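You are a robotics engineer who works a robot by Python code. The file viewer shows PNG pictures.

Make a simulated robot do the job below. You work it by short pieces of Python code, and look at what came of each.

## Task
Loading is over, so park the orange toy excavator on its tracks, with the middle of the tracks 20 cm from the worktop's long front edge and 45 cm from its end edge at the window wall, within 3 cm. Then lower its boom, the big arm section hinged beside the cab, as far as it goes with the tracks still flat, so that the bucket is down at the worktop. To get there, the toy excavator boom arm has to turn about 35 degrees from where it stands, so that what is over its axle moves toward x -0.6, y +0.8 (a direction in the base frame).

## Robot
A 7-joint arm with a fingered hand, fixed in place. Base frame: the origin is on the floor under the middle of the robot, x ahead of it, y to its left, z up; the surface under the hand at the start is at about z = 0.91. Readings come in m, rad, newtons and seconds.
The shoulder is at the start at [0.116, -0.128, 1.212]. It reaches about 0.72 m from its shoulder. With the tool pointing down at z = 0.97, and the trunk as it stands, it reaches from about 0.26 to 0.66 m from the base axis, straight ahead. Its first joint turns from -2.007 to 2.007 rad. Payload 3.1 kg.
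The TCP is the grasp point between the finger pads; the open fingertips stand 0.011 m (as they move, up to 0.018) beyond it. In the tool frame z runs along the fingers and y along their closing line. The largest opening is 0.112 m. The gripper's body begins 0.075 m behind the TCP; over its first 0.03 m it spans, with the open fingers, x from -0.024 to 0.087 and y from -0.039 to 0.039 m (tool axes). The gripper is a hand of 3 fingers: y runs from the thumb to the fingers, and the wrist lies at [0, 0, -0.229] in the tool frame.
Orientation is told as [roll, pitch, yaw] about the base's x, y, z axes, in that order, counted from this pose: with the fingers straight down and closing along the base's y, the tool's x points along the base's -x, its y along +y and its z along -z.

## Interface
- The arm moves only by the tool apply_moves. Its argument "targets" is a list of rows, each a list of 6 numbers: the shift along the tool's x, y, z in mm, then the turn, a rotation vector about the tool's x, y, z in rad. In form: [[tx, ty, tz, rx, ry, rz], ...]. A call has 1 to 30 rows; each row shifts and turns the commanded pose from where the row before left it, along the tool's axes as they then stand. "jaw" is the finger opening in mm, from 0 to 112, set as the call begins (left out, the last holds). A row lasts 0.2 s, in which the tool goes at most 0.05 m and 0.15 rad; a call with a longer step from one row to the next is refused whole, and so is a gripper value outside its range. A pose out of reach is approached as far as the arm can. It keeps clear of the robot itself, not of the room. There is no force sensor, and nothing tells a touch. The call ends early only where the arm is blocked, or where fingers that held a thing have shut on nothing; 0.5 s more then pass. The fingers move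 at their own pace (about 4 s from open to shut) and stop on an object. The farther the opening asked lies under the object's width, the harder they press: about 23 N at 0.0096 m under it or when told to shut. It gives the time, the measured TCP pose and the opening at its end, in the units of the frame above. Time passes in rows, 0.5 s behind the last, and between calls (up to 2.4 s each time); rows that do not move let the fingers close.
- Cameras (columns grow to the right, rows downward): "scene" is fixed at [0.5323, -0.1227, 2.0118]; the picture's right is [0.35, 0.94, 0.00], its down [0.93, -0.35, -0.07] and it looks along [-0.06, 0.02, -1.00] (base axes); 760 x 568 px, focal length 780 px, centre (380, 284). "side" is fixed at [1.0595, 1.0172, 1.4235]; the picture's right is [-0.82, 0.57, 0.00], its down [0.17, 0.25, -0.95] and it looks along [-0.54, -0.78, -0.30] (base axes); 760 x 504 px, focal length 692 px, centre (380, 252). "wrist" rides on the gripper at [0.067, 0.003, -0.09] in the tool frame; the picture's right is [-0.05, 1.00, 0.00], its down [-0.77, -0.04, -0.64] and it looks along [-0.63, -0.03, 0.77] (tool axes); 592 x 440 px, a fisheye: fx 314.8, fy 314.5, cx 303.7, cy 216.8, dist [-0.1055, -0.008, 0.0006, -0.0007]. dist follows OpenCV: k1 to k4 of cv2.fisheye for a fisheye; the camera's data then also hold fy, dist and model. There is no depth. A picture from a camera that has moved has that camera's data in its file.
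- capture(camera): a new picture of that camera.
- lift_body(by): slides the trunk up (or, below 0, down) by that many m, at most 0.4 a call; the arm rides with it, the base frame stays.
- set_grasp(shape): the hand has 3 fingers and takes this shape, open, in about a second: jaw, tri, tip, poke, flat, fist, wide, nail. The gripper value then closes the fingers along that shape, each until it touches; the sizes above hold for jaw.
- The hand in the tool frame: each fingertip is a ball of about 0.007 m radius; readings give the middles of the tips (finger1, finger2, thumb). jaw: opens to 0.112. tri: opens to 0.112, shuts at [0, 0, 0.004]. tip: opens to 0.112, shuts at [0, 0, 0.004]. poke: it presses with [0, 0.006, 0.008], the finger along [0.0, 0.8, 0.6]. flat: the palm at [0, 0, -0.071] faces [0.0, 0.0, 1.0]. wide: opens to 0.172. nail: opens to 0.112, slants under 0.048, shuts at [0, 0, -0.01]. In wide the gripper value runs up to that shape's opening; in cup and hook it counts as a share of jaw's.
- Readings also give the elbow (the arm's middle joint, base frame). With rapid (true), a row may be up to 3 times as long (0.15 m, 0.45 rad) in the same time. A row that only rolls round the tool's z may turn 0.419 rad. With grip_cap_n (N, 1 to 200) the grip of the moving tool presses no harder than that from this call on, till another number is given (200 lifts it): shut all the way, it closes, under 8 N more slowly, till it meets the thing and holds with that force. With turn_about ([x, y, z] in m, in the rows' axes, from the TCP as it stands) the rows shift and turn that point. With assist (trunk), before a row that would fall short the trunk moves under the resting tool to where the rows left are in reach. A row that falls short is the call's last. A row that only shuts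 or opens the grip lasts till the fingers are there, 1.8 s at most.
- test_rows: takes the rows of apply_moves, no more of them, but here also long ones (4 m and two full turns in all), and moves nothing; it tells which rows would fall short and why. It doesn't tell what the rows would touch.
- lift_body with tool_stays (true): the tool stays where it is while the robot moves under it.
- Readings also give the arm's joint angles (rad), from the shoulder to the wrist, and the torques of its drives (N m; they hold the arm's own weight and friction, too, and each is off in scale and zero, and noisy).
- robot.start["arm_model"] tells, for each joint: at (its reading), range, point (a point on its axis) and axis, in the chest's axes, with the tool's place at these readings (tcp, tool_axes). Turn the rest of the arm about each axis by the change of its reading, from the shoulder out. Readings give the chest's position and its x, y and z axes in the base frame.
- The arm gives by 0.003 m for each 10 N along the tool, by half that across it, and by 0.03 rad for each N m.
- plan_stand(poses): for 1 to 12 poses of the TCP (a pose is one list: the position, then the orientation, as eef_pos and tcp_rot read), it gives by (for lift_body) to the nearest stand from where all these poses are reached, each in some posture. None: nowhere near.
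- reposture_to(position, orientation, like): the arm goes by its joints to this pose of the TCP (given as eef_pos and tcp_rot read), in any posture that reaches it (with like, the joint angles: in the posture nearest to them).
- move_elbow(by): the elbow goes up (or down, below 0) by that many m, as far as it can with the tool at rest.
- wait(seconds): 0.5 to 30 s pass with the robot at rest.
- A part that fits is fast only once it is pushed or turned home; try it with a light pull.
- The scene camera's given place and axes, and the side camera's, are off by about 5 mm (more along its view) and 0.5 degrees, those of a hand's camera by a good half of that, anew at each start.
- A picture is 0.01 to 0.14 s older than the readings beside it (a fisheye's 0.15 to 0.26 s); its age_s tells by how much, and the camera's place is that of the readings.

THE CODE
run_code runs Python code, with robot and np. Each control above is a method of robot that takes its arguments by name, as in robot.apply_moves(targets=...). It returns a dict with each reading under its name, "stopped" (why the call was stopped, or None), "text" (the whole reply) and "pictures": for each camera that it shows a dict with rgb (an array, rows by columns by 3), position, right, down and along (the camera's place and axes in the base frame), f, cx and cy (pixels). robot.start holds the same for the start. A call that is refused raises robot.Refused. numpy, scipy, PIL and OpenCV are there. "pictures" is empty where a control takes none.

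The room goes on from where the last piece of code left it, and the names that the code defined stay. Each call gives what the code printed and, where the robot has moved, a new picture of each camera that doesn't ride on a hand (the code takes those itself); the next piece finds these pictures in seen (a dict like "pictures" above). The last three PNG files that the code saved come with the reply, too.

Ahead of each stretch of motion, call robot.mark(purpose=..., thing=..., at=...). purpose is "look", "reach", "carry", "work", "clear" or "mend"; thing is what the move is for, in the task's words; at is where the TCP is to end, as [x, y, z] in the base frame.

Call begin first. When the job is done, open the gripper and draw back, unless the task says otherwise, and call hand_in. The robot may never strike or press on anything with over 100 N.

Request:
begin()

```text
The code runs in /workdir/runs/start0.
t: 0.0
eef_pos: [0.3382, -0.2517, 1.2323]
tcp_rot: [-0.001, 0.0, 0.0]
opening: 0.1121
shape: jaw
fingertips: [[0.0093, 0.0619, 0.0049], [-0.0095, 0.0614, 0.0055], [-0.0003, -0.0628, 0.0038]]
joint angles: [1.159, -0.653, -0.04, 1.789, 0.0, 1.393, -2.079]
joint torques: [0.13, -0.11, -4.33, -3.88, -0.02, 0.01, 0.01]
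elbow: [0.138, -0.1398, 1.4686]
trunk travel left (down, up): [-0.809, 0.181]
chest position: [-0.0003, -0.0012, 1.2323]
chest axes: [[1.0, -0.0002, -0.0003], [0.0002, 1.0, 0.0006], [0.0003, -0.0006, 1.0]]
at 0 s; pictures: scene, side
```

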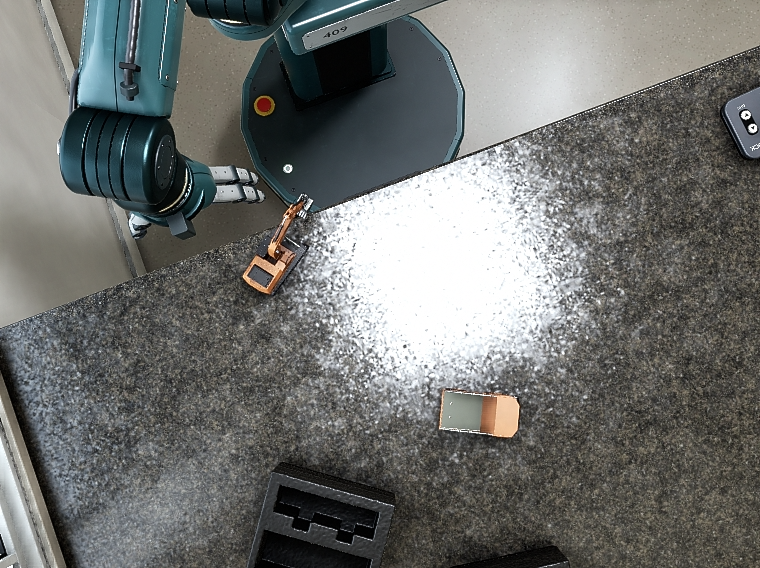

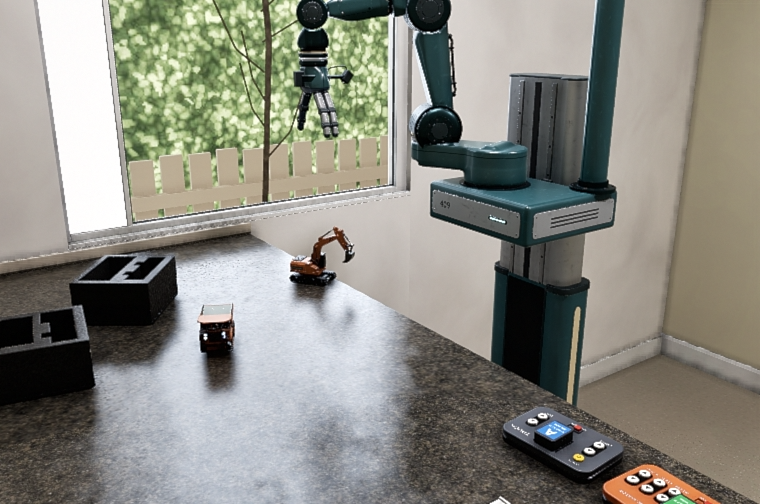

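```python
from PIL import Image
import cv2, json
print(robot.start.keys())
print(robot.start['arm_model'])
P=robot.start['pictures']
for k,v in P.items(): print(k,{a:b for a,b in v.items() if a!='rgb'})
def crop(pic,box,s,name):
    im=Image.fromarray(pic['rgb']).crop(box)
    im=im.resize((im.width*s,im.height*s),Image.BICUBIC); im.save(name)
crop(P['scene'],(220,175,340,305),8,'a.png')
crop(P['side'],(270,210,380,300),9,'b.png')
w=robot.capture(camera='wrist')
Image.fromarray(w['pictures']['wrist']['rgb']).save('c.png')
print({a:b for a,b in w['pictures']['wrist'].items() if a!='rgb'})
```

```text
dict_keys(['stopped', 'text', 't', 'eef_pos', 'tcp_rot', 'opening', 'shape', 'fingertips', 'joint angles', 'joint torques', 'elbow', 'trunk travel left (down, up)', 'chest position', 'chest axes', 'pictures', 'arm_model'])
{'at': [1.15977, -0.6524, -0.03944, 1.78914, 0.0, 1.3919, -2.07799], 'range': [[-1.95477, 1.95477], [-2.35619, 2.35619], [-0.31416, 2.70526], [0.03491, 2.56563], [-2.86234, 2.86234], [-2.00713, 2.00713], [-3.00197, 3.00197]], 'point': [[0.0596, 0.0007, -0.0999], [0.1155, -0.1276, -0.0198], [0.1155, -0.1276, 0.0002], [0.1365, -0.1392, 0.2369], [0.2042, -0.1768, 0.2569], [0.3371, -0.2507, 0.2294], [0.3371, -0.2507, 0.1594]], 'axis': [[0.0003, -0.0006, -1.0], [0.0003, -0.0006, -1.0], [0.4859, 0.874, -0.0003], [0.4859, 0.874, -0.0003], [0.8601, -0.4782, -0.1775], [0.4859, 0.874, -0.0004], [0.0002, -0.0006, -1.0]], 'slides': [False, False, False, False, False, False, False], 'tcp': [0.3371, -0.2508, 0.0007], 'tool_axes': [[-1.0, 0.0002, -0.0002], [0.0002, 1.0, -0.0006], [0.0002, -0.0006, -1.0]]}
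scene {'position': array([ 0.5323, -0.1227,  2.0118]), 'right': array([0.3513, 0.9363, 0.    ]), 'down': array([ 0.934 , -0.3504, -0.069 ]), 'along': array([-0.0646,  0.0242, -0.9976]), 'f': 780.3, 'cx': 380.0, 'cy': 284.0, 'age_s': 0.12}
wrist {'position': array([ 0.2706, -0.2495,  1.322 ]), 'right': array([0.0468, 0.9989, 0.0015]), 'down': array([ 0.7714, -0.0371,  0.6353]), 'along': array([ 0.6347, -0.0286, -0.7722]), 'f': 314.8, 'cx': 303.7, 'cy': 216.8, 'fy': 314.5, 'dist': array([-0.1055, -0.008 ,  0.0006, -0.0007]), 'model': 'fisheye', 'age_s': 0.22}
side {'position': array([1.0595, 1.0172, 1.4235]), 'right': array([-0.8218,  0.5698,  0.    ]), 'down': array([ 0.1718,  0.2478, -0.9535]), 'along': array([-0.5432, -0.7836, -0.3015]), 'f': 692.4, 'cx': 380.0, 'cy': 252.0, 'age_s': 0.115}
{'position': array([ 0.2706, -0.2495,  1.322 ]), 'right': array([0.0468, 0.9989, 0.0015]), 'down': array([ 0.7714, -0.0371,  0.6353]), 'along': array([ 0.6347, -0.0286, -0.7722]), 'f': 314.8, 'cx': 303.7, 'cy': 216.8, 'fy': 314.5, 'dist': array([-0.1055, -0.008 ,  0.0006, -0.0007]), 'model': 'fisheye', 'age_s': 0.22}
at 0 s; pictures: a.png, b.png, c.png
```

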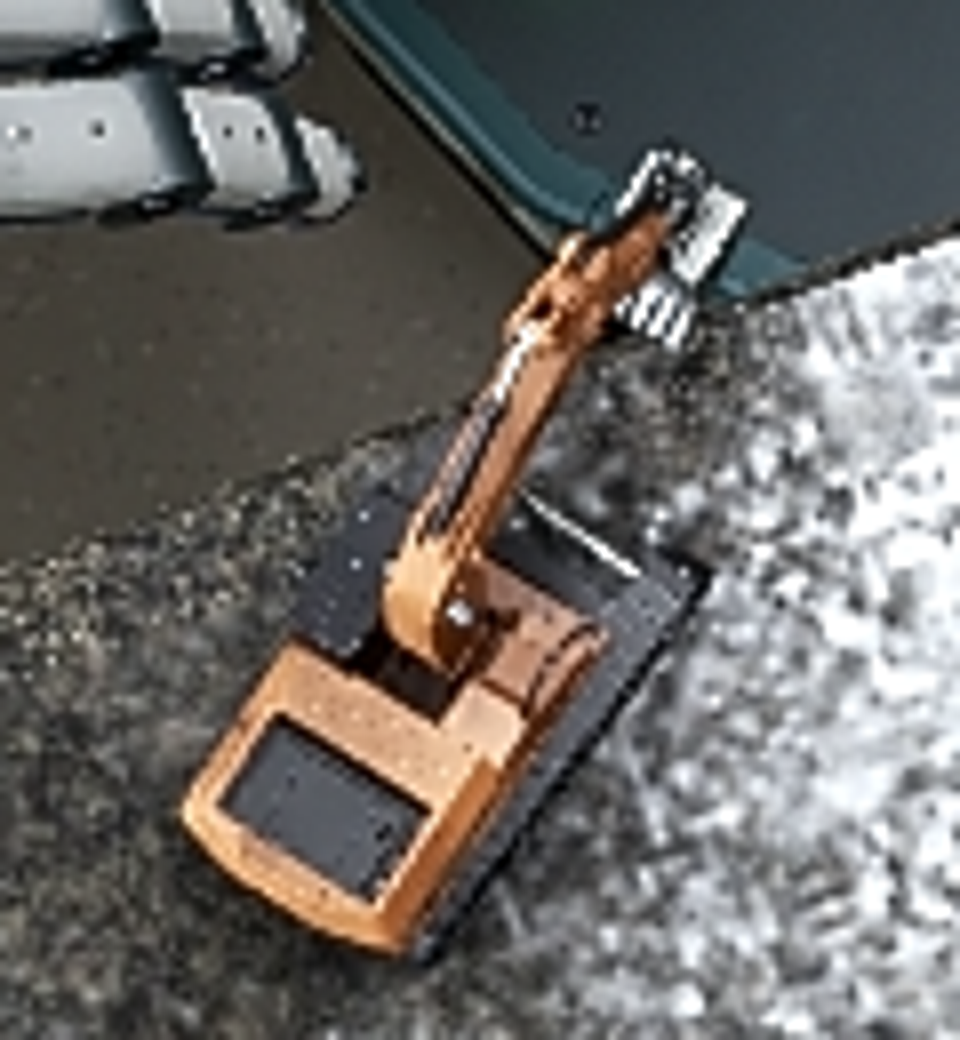

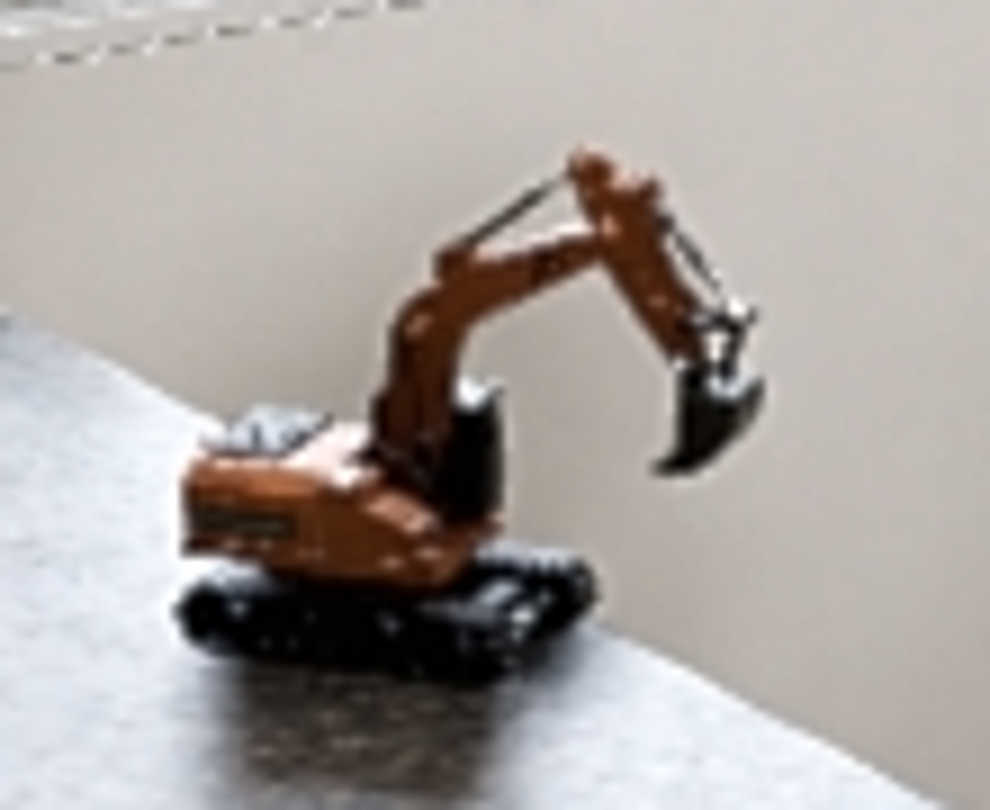

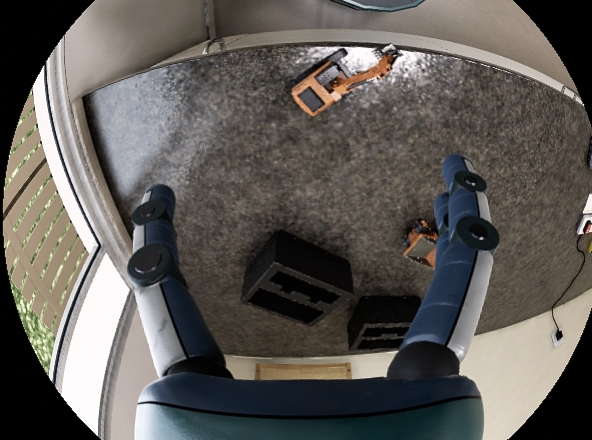

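```python
W0=w['pictures']['wrist']
def ray(pic,u,v):
    if pic.get('model')=='fisheye':
        K=np.array([[pic['f'],0,pic['cx']],[0,pic['fy'],pic['cy']],[0,0,1]])
        xd=(u-pic['cx'])/pic['f']; yd=(v-pic['cy'])/pic['fy']; td=np.hypot(xd,yd); t=td; k=pic['dist']
        for i in range(30):
            f=t*(1+k[0]*t**2+k[1]*t**4+k[2]*t**6+k[3]*t**8)-td
            df=1+3*k[0]*t**2+5*k[1]*t**4+7*k[2]*t**6+9*k[3]*t**8
            t-=f/df
        d=np.sin(t)*(xd*pic['right']+yd*pic['down'])/max(td,1e-9)+np.cos(t)*pic['along']
    else:
        d=pic['along']+(u-pic['cx'])/pic['f']*pic['right']+(v-pic['cy'])/pic['f']*pic['down']
    return np.array(pic['position']),d/np.linalg.norm(d)
def onz(pic,u,v,z):
    o,d=ray(pic,u,v); return o+d*(z-o[2])/d[2]
def proj(pic,p):
    q=np.array(p)-pic['position']; x,y,z=q@pic['right'],q@pic['down'],q@pic['along']
    if pic.get('model')=='fisheye':
        r=np.hypot(x,y); t=np.arctan2(r,z); k=pic['dist']
        td=t*(1+k[0]*t**2+k[1]*t**4+k[2]*t**6+k[3]*t**8)
        return np.array([pic['cx']+pic['f']*td*x/r,pic['cy']+pic['fy']*td*y/r])
    return np.array([pic['cx']+pic['f']*x/z,pic['cy']+pic['f']*y/z])
def tri(*obs):
    A=np.zeros((3,3));b=np.zeros(3);R=[]
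    for pic,u,v in obs:
        o,d=ray(pic,u,v);M=np.eye(3)-np.outer(d,d);A+=M;b+=M@o;R.append((o,M))
    p=np.linalg.solve(A,b); return p,[round(float(np.linalg.norm(M@(p-o))),4) for o,M in R]
np.set_printoptions(precision=4,suppress=True)
S,D=P['scene'],P['side']
crop(S,(0,290,160,568),4,'a.png')
crop(D,(0,200,300,300),4,'b.png')
crop(W0,(275,30,415,130),8,'c.png')
for uv in [(0,328),(140,277),(240,240),(470,153),(600,105),(758,45)]: print(uv,onz(S,*uv,0.91))
for uv in [(0,375),(30,465),(66,567)]: print(uv,onz(S,*uv,0.91))
for uv in [(250,233),(0,274),(409,318),(600,424),(740,503)]: print('side',uv,onz(D,*uv,0.91))
```

```text
(0, 328) [ 0.331  -0.6195  0.91  ]
(140, 277) [ 0.3322 -0.4107  0.91  ]
(240, 240) [ 0.3324 -0.2602  0.91  ]
(470, 153) [0.3302 0.0908 0.91  ]
(600, 105) [0.3305 0.2909 0.91  ]
(758, 45) [0.3286 0.5375 0.91  ]
(0, 375) [ 0.3934 -0.6405  0.91  ]
(30, 465) [ 0.5263 -0.6413  0.91  ]
(66, 567) [ 0.6754 -0.6395  0.91  ]
side (250, 233) [ 0.3254 -0.6564  0.91  ]
side (0, 274) [ 0.9253 -0.6673  0.91  ]
side (409, 318) [0.325  0.0539 0.91  ]
side (600, 424) [0.333  0.5012 0.91  ]
side (740, 503) [0.3389 0.7018 0.91  ]
at 0 s; pictures: a.png, b.png, c.png
```

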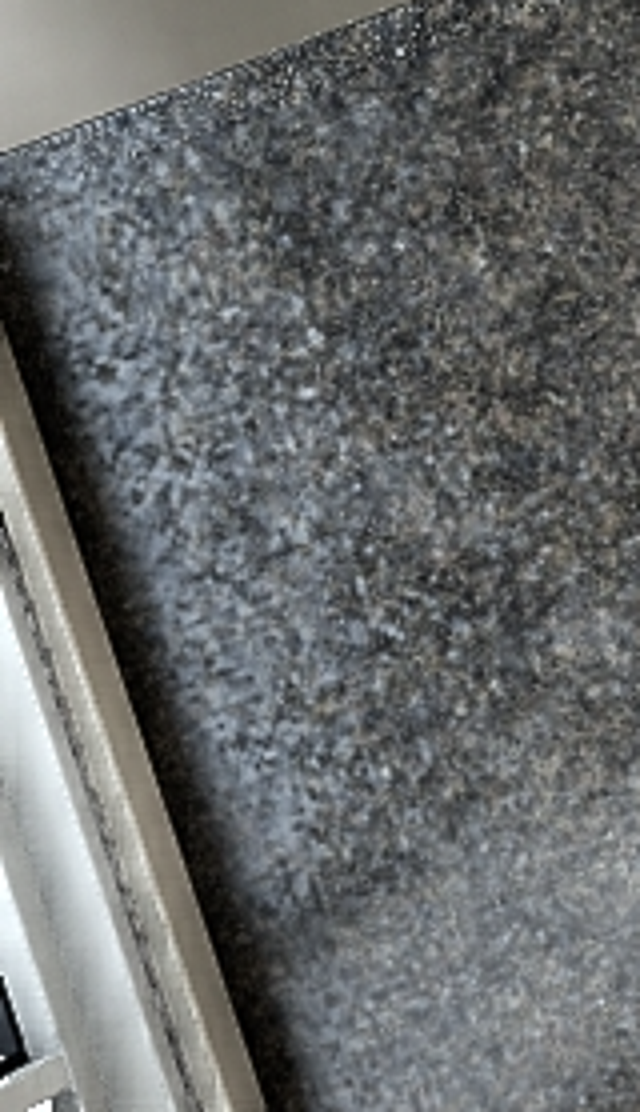

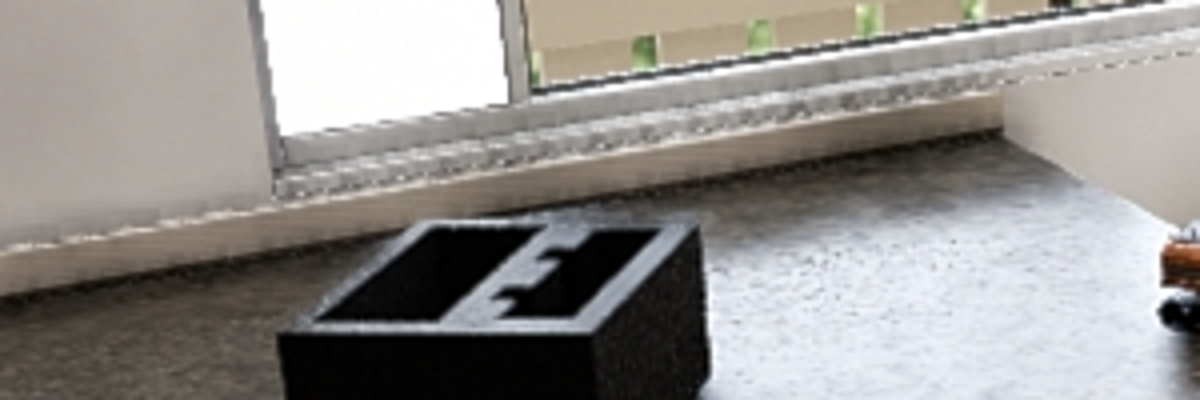

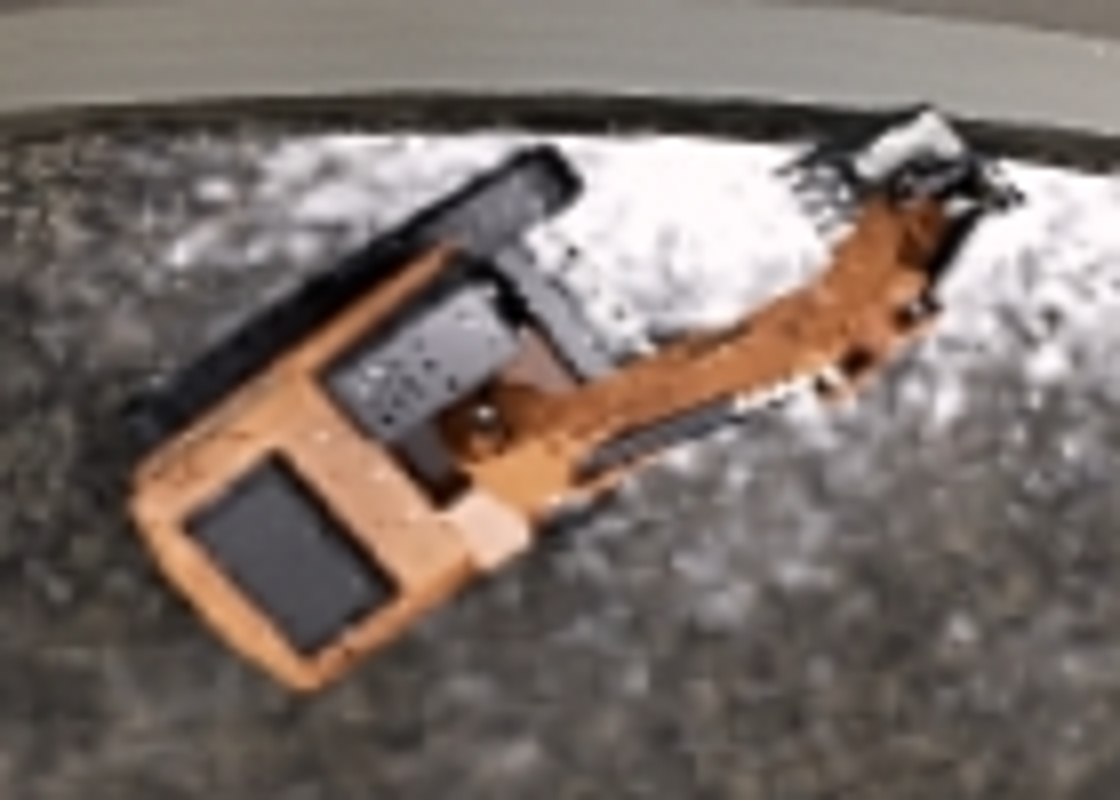

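```python
def s_(u,v): return (S,220+u/8-0.5,175+v/8-0.5)
def d_(u,v): return (D,270+u/9-0.5,210+v/9-0.5)
def w_(u,v): return (W0,275+u/8-0.5,30+v/8-0.5)
pts={
'grille RL':(s_(220,803),w_(185,527)),
'grille RR':(s_(372,903),w_(303,655),d_(205,445)),
'grille FL':(s_(280,712),w_(277,452),d_(332,413)),
'grille FR':(s_(432,812),w_(398,587),d_(282,455)),
'stick top':(s_(572,240),w_(840,385),d_(585,160)),
'boom knee pin':(s_(460,610),d_(418,325)),
'teeth':(s_(655,330),w_(805,195),d_(660,468)),
'link':(s_(675,160),w_(1005,200),d_(745,312)),
'track FR tip':(s_(700,570),d_(515,640)),
'track FL tip':(w_(560,165),d_(595,585)),
}
for k,v in pts.items(): print(k,*tri(*v), '| sw', tri(*v[:2])[0])
print('corner',tri((D,250.5,233.5),(W0,83,96)), onz(W0,83,96,0.91))
for uv in [(150,70),(250,48),(340,46),(450,57),(520,77)]: print(onz(W0,*uv,0.91))
crop(W0,(50,50,170,250),6,'a.png')
crop(W0,(80,20,560,120),3,'b.png')
```

```text
grille RL [ 0.3866 -0.2629  0.9406] [0.0009, 0.0009] | sw [ 0.3866 -0.2629  0.9406]
grille RR [ 0.4098 -0.2448  0.9598] [0.0048, 0.0066, 0.004] | sw [ 0.4115 -0.245   0.9363]
grille FL [ 0.3745 -0.2476  0.9613] [0.0043, 0.0058, 0.0032] | sw [ 0.375  -0.248   0.9383]
grille FR [ 0.3984 -0.2298  0.9594] [0.0051, 0.0062, 0.0032] | sw [ 0.4002 -0.2296  0.9359]
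stick top [ 0.34   -0.1764  1.037 ] [0.0086, 0.0045, 0.0062] | sw [ 0.3374 -0.1741  1.0295]
boom knee pin [ 0.3767 -0.2081  0.9959] [0.0018, 0.0018] | sw [ 0.3767 -0.2081  0.9959]
teeth [ 0.3329 -0.1669  0.961 ] [0.0072, 0.0072, 0.0029] | sw [ 0.3322 -0.1635  0.9296]
link [ 0.32   -0.1503  1.0032] [0.0023, 0.0025, 0.0009] | sw [ 0.3196 -0.1492  0.9959]
track FR tip [ 0.374  -0.172   0.9276] [0.0023, 0.0023] | sw [ 0.374  -0.172   0.9276]
track FL tip [ 0.3295 -0.2011  0.9241] [0.0022, 0.0022] | sw [ 0.3295 -0.2011  0.9241]
corner (array([ 0.3271, -0.6366,  0.9103]), [0.0062, 0.0062]) [ 0.3223 -0.6309  0.91  ]
[ 0.3212 -0.4757  0.91  ]
[ 0.3193 -0.3217  0.91  ]
[ 0.3236 -0.2041  0.91  ]
[ 0.3232 -0.0417  0.91  ]
[0.324  0.1106 0.91  ]
at 0 s; pictures: a.png, b.png
```

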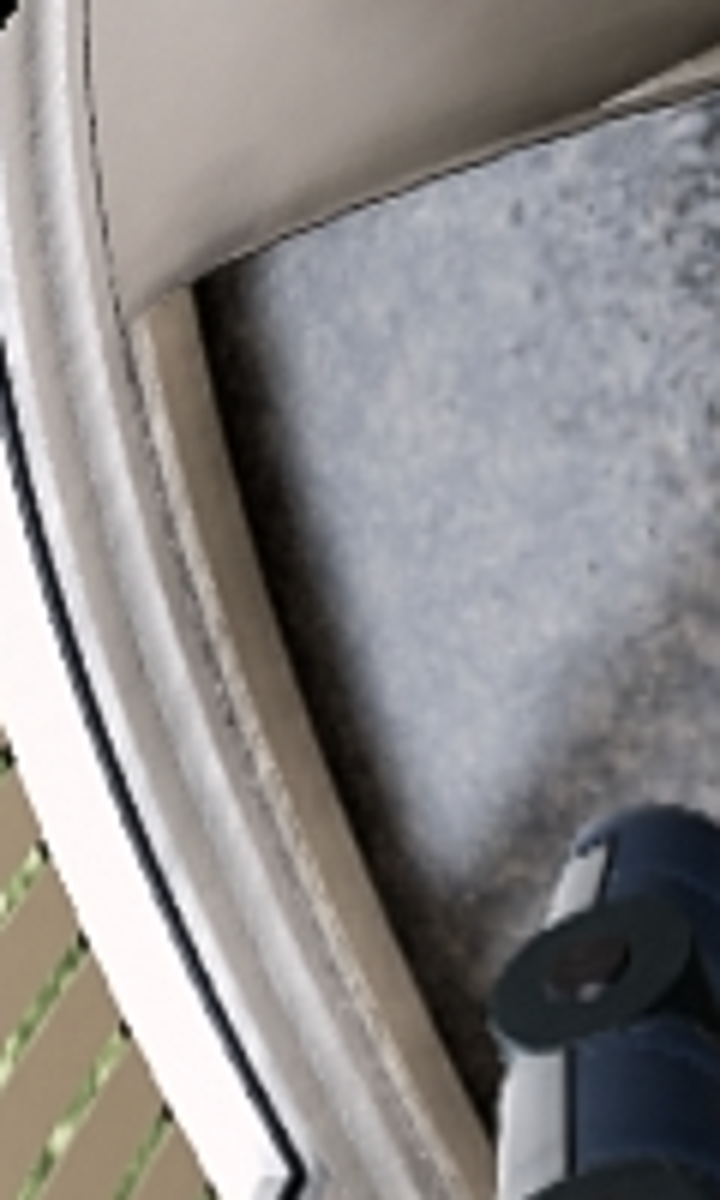

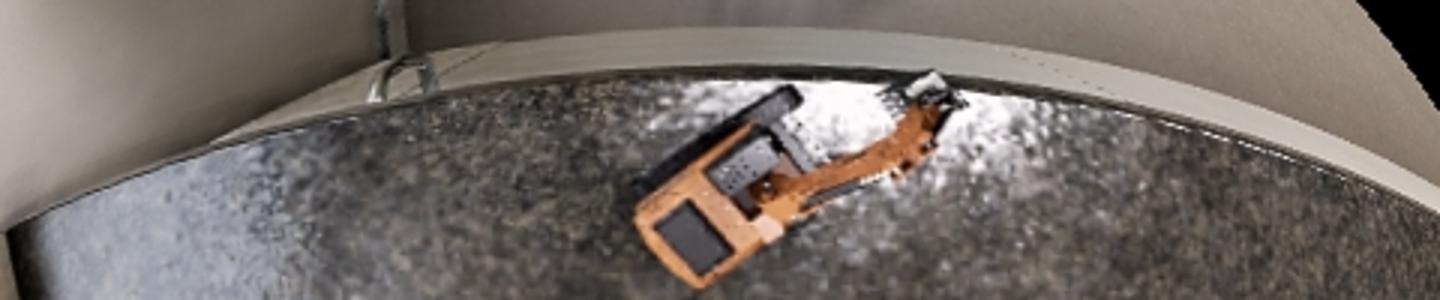

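```python
from scipy.spatial.transform import Rotation as Ro
from PIL import ImageDraw
R0=np.diag([-1.,1,-1])
def Rt(rot): return Ro.from_euler('xyz',rot).as_matrix()@R0
st=robot.start
tips=[np.array(st['eef_pos'])+Rt(st['tcp_rot'])@np.array(t) for t in st['fingertips']]
def over(pic,box,s,name,pts=(),rad=None,lines=(),gamma=1):
    rgb=(255*(pic['rgb']/255.)**gamma).astype(np.uint8)
    im=Image.fromarray(rgb).crop(box); im=im.resize((im.width*s,im.height*s),Image.BICUBIC); dr=ImageDraw.Draw(im)
    f=lambda p:(proj(pic,p)+0.5-np.array(box[:2]))*s
    for p in pts:
        u,v=f(p); r=3 if rad is None else rad*pic['f']/np.linalg.norm(p-pic['position'])*s
        dr.ellipse([u-r,v-r,u+r,v+r],outline=(255,0,0))
    for L in lines:
        dr.line([tuple(f(p)) for p in L],fill=(0,255,0))
    im.save(name)
over(S,(110,150,280,260),6,'a.png',tips,0.007)
over(D,(280,80,360,150),10,'b.png',tips,0.007)
over(W0,(120,130,520,260),3,'c.png',tips,0.007)
```

```text
at 0 s; pictures: a.png, b.png, c.png
```

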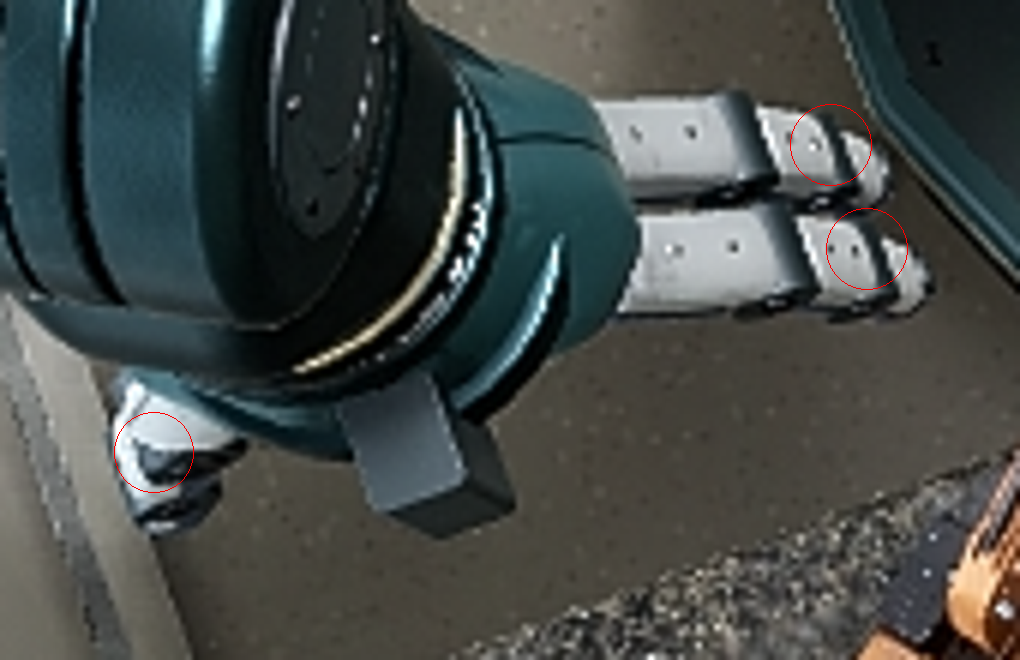

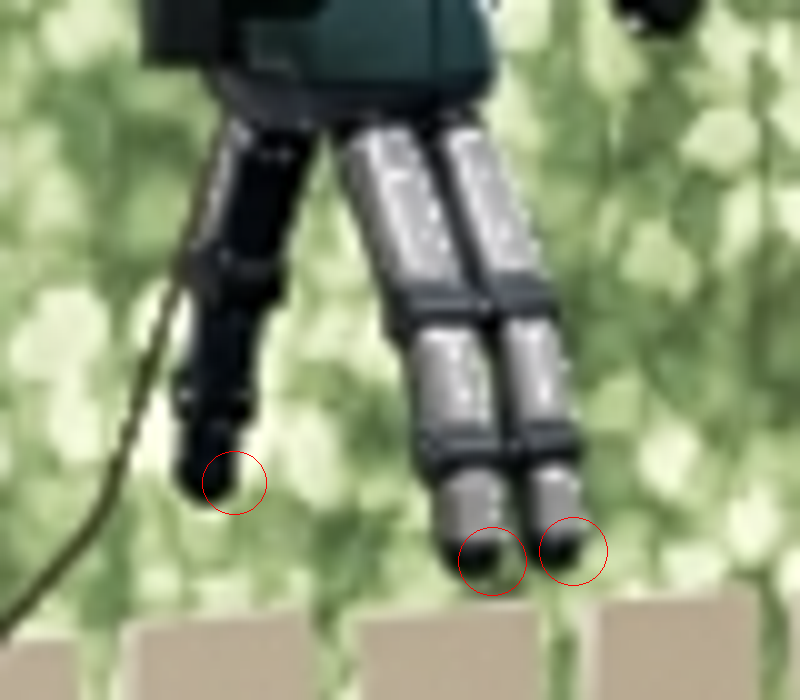

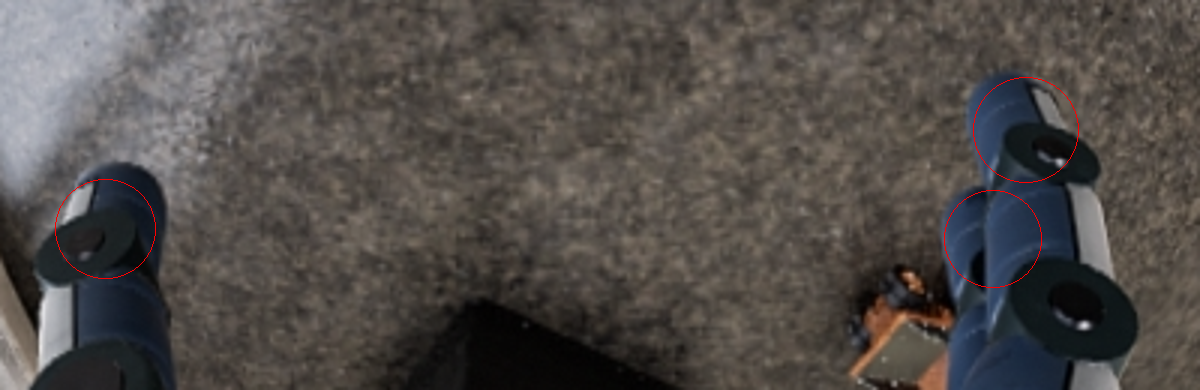

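```python
from scipy.optimize import least_squares
def adj(pic,x):
    M=np.array([pic['right'],pic['down'],pic['along']]).T
    M2=M@Ro.from_rotvec(x[3:6]).as_matrix()
    q=dict(pic); q['position']=pic['position']+M@x[:3]; q['right'],q['down'],q['along']=M2.T
    return q
known=[('S',tips[0],110+851/6-.5,150+171/6-.5),('S',tips[1],110+892/6-.5,150+277/6-.5),
('D',tips[0],280+55.3-.5,80+53.8-.5),('D',tips[1],280+47.2-.5,80+54.6-.5),('D',tips[2],280+20.6-.5,80+47.2-.5),
('W',tips[0],120+1016/3-.5,130+120/3-.5),('W',tips[1],120+988/3-.5,130+232/3-.5),('W',tips[2],120+120/3-.5,130+210/3-.5)]
nm={id(S):'S',id(D):'D',id(W0):'W'}
free={k:[(nm[id(o[0])],o[1],o[2]) for o in v] for k,v in pts.items()}
edge=[('S',0,328),('S',100,291),('S',220,244.5),('S',340,201.5),('S',600,104),('S',758,45),('D',250.5,233.5),('D',270,245),('D',372,298.5),('W',81.5,96.3),('W',169.5,66),('W',275+600/8-.5,30+133/8-.5),('W',275+1100/8-.5,30+174/8-.5)]
endg=[('S',0,369),('S',66,567),('D',250.5,233.5),('D',0,274),('W',81.5,96.3),('W',50+500/6-.5,50+1120/6-.5)]
keys=list(free)
def cams(x): return {'S':adj(S,x[:6]),'D':adj(D,x[6:12]),'W':adj(W0,x[12:18])}
def res(x):
    C=cams(x); r=list(x[:18]/np.array([.004,.004,.007,.006,.006,.006]*2+[.002,.002,.003,.003,.003,.003]))
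    xe,ye,zt=x[18:21]; r.append((zt-0.91)/0.004)
    for c,p,u,v in known: r+=list((proj(C[c],p)-[u,v])/(2 if c=='W' else .6))
    for i,k in enumerate(keys):
        for c,u,v in free[k]: r+=list((proj(C[c],x[21+3*i:24+3*i])-[u,v])/(0.6 if 'grille' in k else 1.5))
    for c,u,v in edge: r.append((onz(C[c],u,v,zt)[0]-xe)/(0.003 if c=='D' else .0015))
    for c,u,v in endg: r.append((onz(C[c],u,v,zt)[1]-ye)/(0.008 if c=='D' else .002))
    return np.array(r)
x0=np.r_[np.zeros(18),.33,-.64,.91,np.concatenate([tri(*pts[k])[0] for k in keys])]
so=least_squares(res,x0,x_scale=0.003,loss='soft_l1'); X=so.x
print(so.cost,X[:18].reshape(3,6),X[18:21])
for i,k in enumerate(keys): print(k,X[21+3*i:24+3*i])
print(np.round(so.fun,1))
C=cams(X)
```

```text
26.702566585648036 [[-0.0032 -0.0015  0.0098  0.0051 -0.0029  0.0024]
 [-0.0009  0.0025  0.0007  0.0001  0.0043 -0.0035]
 [-0.0005  0.0017 -0.0037 -0.0024 -0.0009 -0.0009]] [ 0.3227 -0.6383  0.9091]
grille RL [ 0.3812 -0.2626  0.9611]
grille RR [ 0.4053 -0.2454  0.9581]
grille FL [ 0.37   -0.2482  0.9595]
grille FR [ 0.394  -0.2305  0.9577]
stick top [ 0.339  -0.1779  1.0342]
boom knee pin [ 0.369  -0.2112  0.9909]
teeth [ 0.3284 -0.1674  0.9578]
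link [ 0.3163 -0.1504  1.0029]
track FR tip [ 0.3661 -0.1754  0.9222]
track FL tip [ 0.3278 -0.1999  0.9215]
[-0.8 -0.4  1.4  0.8 -0.5  0.4 -0.2  0.6  0.1  0.   0.7 -0.6 -0.3  0.8
 -1.2 -0.8 -0.3 -0.3 -0.2  0.6  0.2 -0.8 -0.  -0.2 -0.  -0.2  0.3  1.
 -0.6  0.2 -0.1 -0.4 -0.9  0.1  0.9  0.3 -0.2 -0.3  0.1 -0.5 -0.3  0.1
  0.8  0.4  0.6  0.1 -0.3 -0.2  0.2 -0.1  0.1 -0.2 -0.9  0.1  0.5 -0.5
  0.5 -1.2  6.7  1.5 -0.5  0.3  0.1  0.  -0.4 -0.7  0.1 -0.6 -1.4  0.2
  1.  -0.3  0.7  1.3  0.2 -0.3 -0.8 -0.6 -0.7  0.1 -0.5 -0.9  0.1  0.2
 -0.3 -0.5 -0.  -0.7 -0.3 -1.8 -0.1 -0.4 -0.3  0.6  1.9  0.3 -0.4  1.
  0.9  1.1  0.4 -0.3 -0.  -1.3 -1.6  3.7]
at 0 s; pictures: none, as the robot has not moved
```

```python
def projN(pic,Pn):
    q=Pn-pic['position']; x,y,z=q@pic['right'],q@pic['down'],q@pic['along']
    if pic.get('model')=='fisheye':
        r=np.hypot(x,y); t=np.arctan2(r,z); k=pic['dist']
        td=t*(1+k[0]*t**2+k[1]*t**4+k[2]*t**6+k[3]*t**8)
        return pic['cx']+pic['f']*td*x/r,pic['cy']+pic['fy']*td*y/r
    return pic['cx']+pic['f']*x/z,pic['cy']+pic['f']*y/z
def rect(pic,o,a,b,ar,br,name,s=6,gamma=0.6):
    A=np.arange(ar[0],ar[1],1/s); B=np.arange(br[1],br[0],-1/s)
    G=o+A[None,:,None]*a/1000+B[:,None,None]*b/1000
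    u,v=projN(pic,G)
    rgb=(255*(pic['rgb']/255.)**gamma).astype(np.uint8)
    im=Image.fromarray(cv2.remap(rgb,u.astype('f4'),v.astype('f4'),cv2.INTER_CUBIC)); dr=ImageDraw.Draw(im,'RGBA')
    for t in range(ar[0],ar[1],10):
        dr.line([((t-ar[0])*s,0),((t-ar[0])*s,im.height)],fill=(0,255,0,70)); dr.text(((t-ar[0])*s+2,2),str(t),fill=(255,0,0))
    for t in range(br[0],br[1],10):
        dr.line([(0,(br[1]-t)*s),(im.width,(br[1]-t)*s)],fill=(0,255,0,70)); dr.text((2,(br[1]-t)*s-11),str(t),fill=(255,0,0))
    if name: im.save(name)
    return im
hd=np.arctan2(.795,-.605); F=np.array([np.cos(hd),np.sin(hd),0]); L=np.array([-F[1],F[0],0]); Z=np.array([0,0,1.])
c0=np.array([0.371,-0.222,0.909])
def stack(ims,name):
    o=Image.new('RGB',(max(i.width for i in ims),sum(i.height for i in ims)));y=0
    for i in ims:o.paste(i,(0,y));y+=i.height
    o.save(name)
stack([rect(C['S'],c0+Z*.014,F,L,(-70,110),(-50,50),None),rect(C['W'],c0+Z*.014,F,L,(-70,110),(-50,50),None)],'a.png')
stack([rect(C['S'],c0+Z*.047,F,L,(-70,110),(-50,50),None),rect(C['W'],c0+Z*.047,F,L,(-70,110),(-50,50),None)],'b.png')
stack([rect(C['D'],c0-L*.004,F,Z,(-70,120),(-10,140),None,5),rect(C['D'],c0-L*.025,F,Z,(-70,120),(-10,80),None,5)],'c.png')
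```

```text
at 0 s; pictures: a.png, b.png, c.png
```

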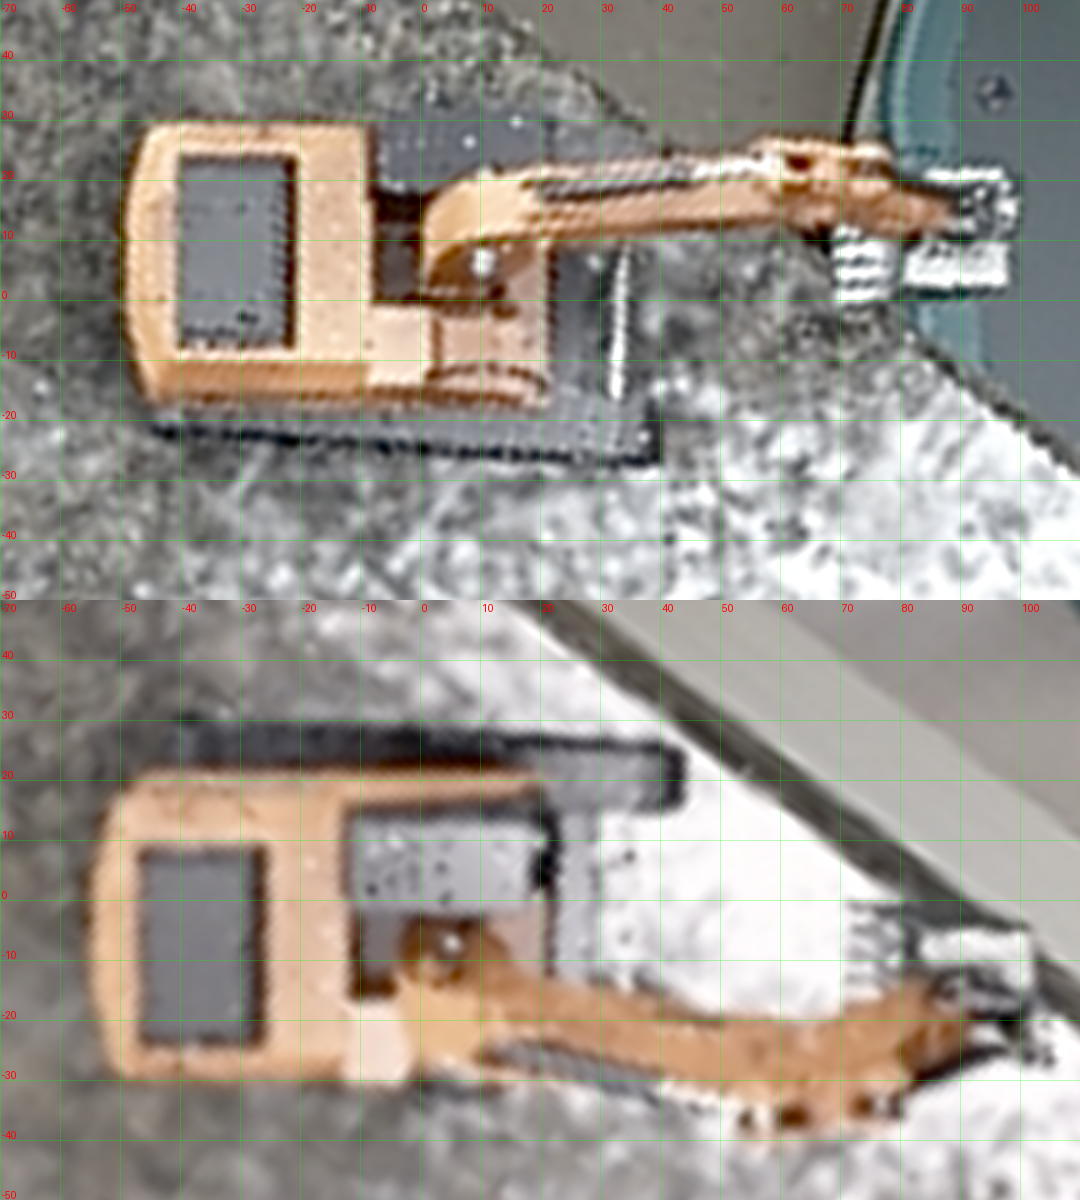

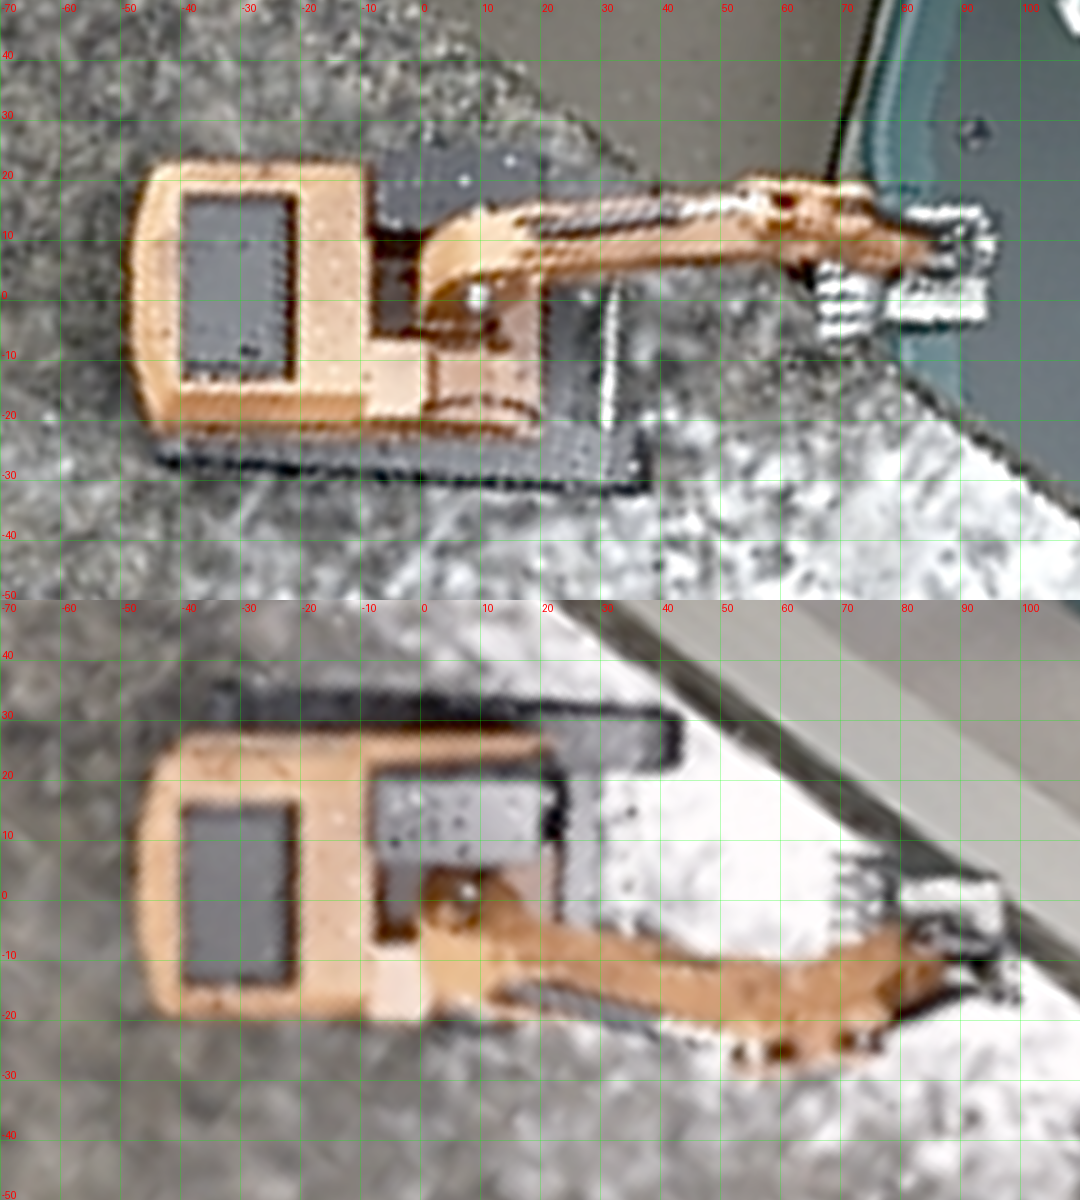

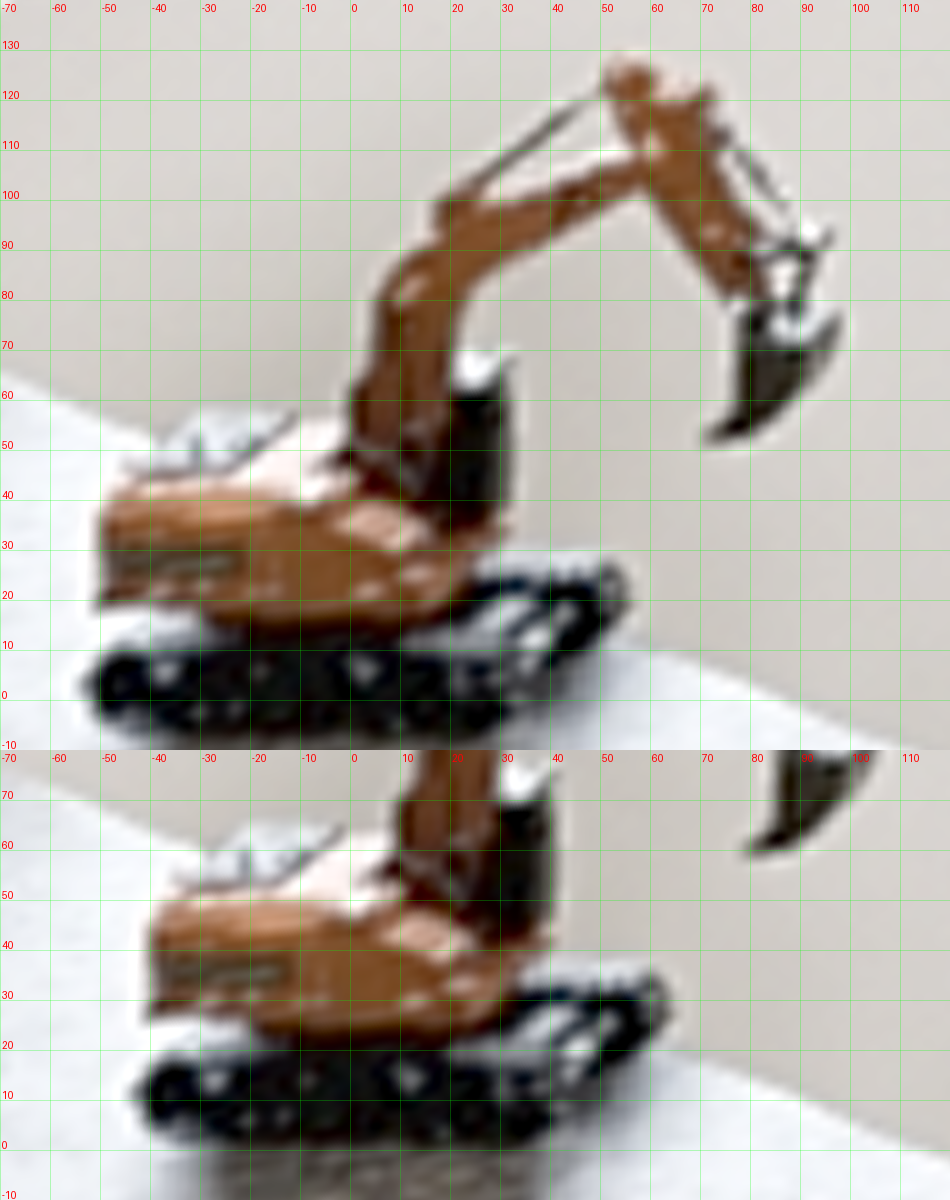

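```python
from scipy.spatial.transform import Slerp
def Rtool(th,F=F):
    th=np.radians(th); x=F*np.cos(th)+Z*np.sin(th); z=F*np.sin(th)-Z*np.cos(th)
    return np.array([x,np.cross(z,x),z]).T
def rows_from(p,R,poses):
    out=[]
    for q,Q in poses:
        out.append([float(a) for a in np.r_[R.T@(q-p)*1000,Ro.from_matrix(R.T@Q).as_rotvec()]]); p,R=q,Q
    return out
def seg(p,R,q,Q,n,ease=True):
    s=np.arange(1,n+1)/n
    if ease: s=0.5*s+0.5*(3*s**2-2*s**3)
    sl=Slerp([0,1],Ro.from_matrix([R,Q]))
    return [(p+(q-p)*t,sl(min(t,1)).as_matrix()) for t in s]
cp,cR=np.array(st['eef_pos']),Rt(st['tcp_rot'])
T=lambda c,f,l,z: c+(F*f+L*l+Z*z)/1000
c1=np.array([0.524,-0.192,0.909])
Rg=Rtool(17)
g0=T(c0,-22,1.5,43); pre=g0-Rg[:,2]*0.075
g1=g0+c1-c0
way=[(pre,Rg),(g0,Rg),(g0+Z*.03,Rg),(g1+Z*.03,Rg),(g1,Rg),(T(c1,-15,2,100),Rtool(20)),(T(c1,33,2,103),Rtool(20)),(T(c1,70,2,72),Rtool(-15))]
r=robot.test_rows(targets=rows_from(cp,cR,way)); print(r['text'])
print(pre,g0,g1)
print(robot.plan_stand(poses=[list(p)+list(Ro.from_matrix(R@R0).as_euler('xyz')) for p,R in way])['text'])
box=lambda c:[T(c,f,l,0) for f,l in [(-48,-28),(115,-28),(115,28),(-48,28),(-48,-28)]]
over(C['S'],(150,150,560,568),2,'a.png',lines=[box(c0),box(c1)])
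```

```text
every row is in reach
fingertips at the last pose, as now bent (base frame): [[0.524, -0.093, 0.973], [0.535, -0.108, 0.979], [0.43, -0.176, 0.977]]
[ 0.3964 -0.2579  1.0237] [ 0.3831 -0.2404  0.952 ] [ 0.5361 -0.2104  0.952 ]
by: None
at 0 s; pictures: scene, side, a.png
```

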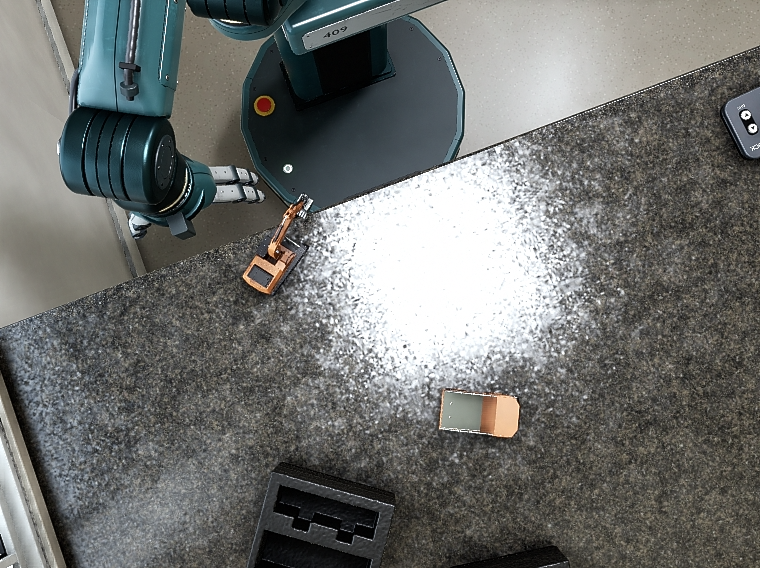

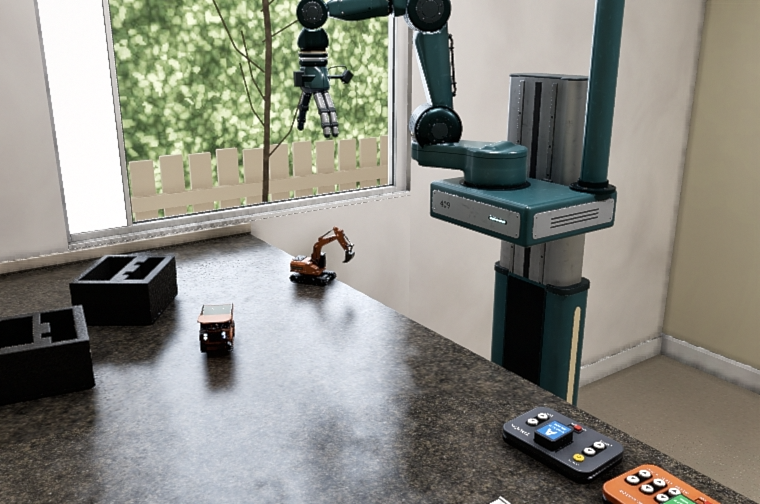

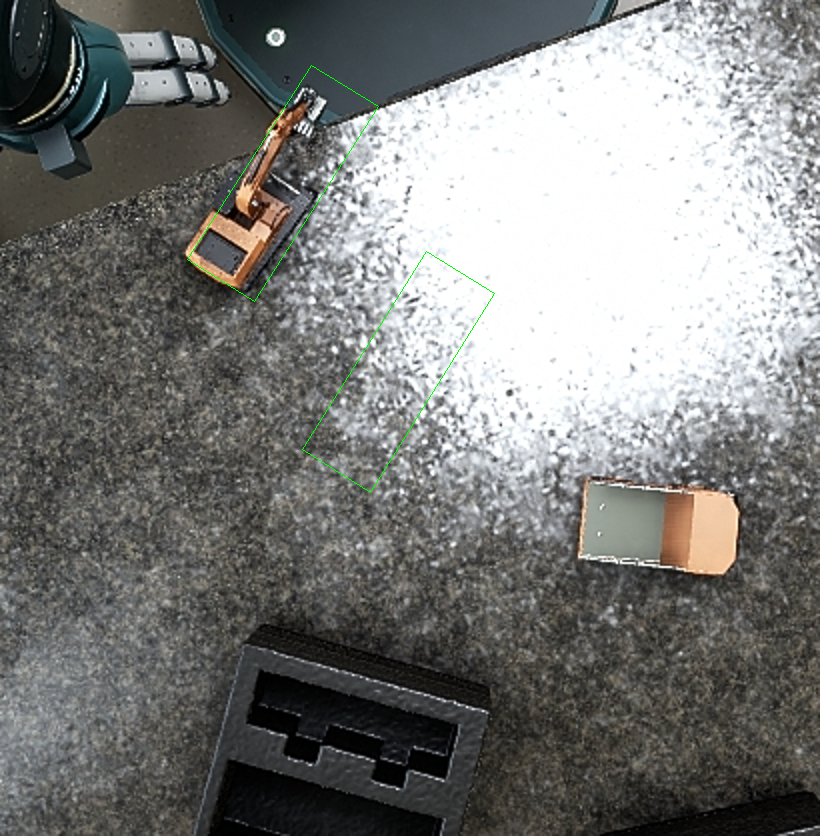

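```python
pose=lambda p,R:[float(a) for a in list(p)+list(Ro.from_matrix(R@R0).as_euler('xyz'))]
for p,R in way:
    wr=p-R[:,2]*.229
    print(np.round(pose(p,R),3),robot.plan_stand(poses=[pose(p,R)])['text'],wr,np.hypot(wr[0]-.0596,wr[1]))
for th in (8,11,14,17,20,25,30):
    print(th,robot.plan_stand(poses=[pose(g1,Rtool(th))])['text'],robot.test_rows(targets=rows_from(cp,cR,[(g0,Rtool(th)),(g1,Rtool(th))]))['text'][:150])
am=st['arm_model'];pp=np.array(am['point']);print(np.linalg.norm(pp[3]-pp[2]),np.linalg.norm(pp[5]-pp[3]))
```

```text
[ 0.396 -0.258  1.024 -0.     0.297 -0.92 ] by: 0.0 [ 0.437  -0.3111  1.2427] 0.48908873971471023
[ 0.383 -0.24   0.952 -0.     0.297 -0.92 ] by: 0.0 [ 0.4237 -0.2937  1.171 ] 0.4677689994512187
[ 0.383 -0.24   0.982 -0.     0.297 -0.92 ] by: 0.0 [ 0.4237 -0.2937  1.201 ] 0.4677689994512187
[ 0.536 -0.21   0.982 -0.     0.297 -0.92 ] by: None [ 0.5767 -0.2637  1.201 ] 0.5804328009153324
[ 0.536 -0.21   0.952 -0.     0.297 -0.92 ] by: None [ 0.5767 -0.2637  1.171 ] 0.5804328009153324
[ 0.531 -0.205  1.009 -0.     0.349 -0.92 ] by: None [ 0.5789 -0.2675  1.2242] 0.5841575943078278
[ 0.502 -0.167  1.012 -0.     0.349 -0.92 ] by: 0.0 [ 0.5499 -0.2293  1.2272] 0.5412196296856215
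[ 0.48  -0.138  0.981 -0.    -0.262 -0.92 ] by: 0.0 [ 0.4441 -0.0903  1.2022] 0.3949940479476945
8 by: 0.0 every row is in reach
fingertips at the last pose, as now bent (base frame): [[0.578, -0.164, 0.948], [0.59, -0.18, 0.945], [0.485, -0.248, 0.948]]
11 by: 0.0 every row is in reach
fingertips at the last pose, as now bent (base frame): [[0.578, -0.164, 0.949], [0.59, -0.18, 0.945], [0.485, -0.248, 0.948]]
14 by: None every row is in reach
fingertips at the last pose, as now bent (base frame): [[0.578, -0.164, 0.949], [0.59, -0.179, 0.945], [0.485, -0.247, 0.948]]
17 by: None every row is in reach
fingertips at the last pose, as now bent (base frame): [[0.578, -0.164, 0.95], [0.59, -0.179, 0.944], [0.485, -0.247, 0.948]]
20 by: None every row is in reach
fingertips at the last pose, as now bent (base frame): [[0.578, -0.164, 0.951], [0.589, -0.179, 0.944], [0.484, -0.247, 0.948]]
25 by: None would fall short: row 2 (row 2: the arm can't take that pose from this posture; short by 0.004 m and 0.0 rad; the last pose is in reach with the trunk
30 by: None would fall short: row 2 (row 2: the arm can't take that pose from this posture; short by 0.028 m and 0.0 rad; no clear posture reaches the last pose f
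0.2379126940707452 0.22962765512890645
at 0 s; pictures: scene, side
```

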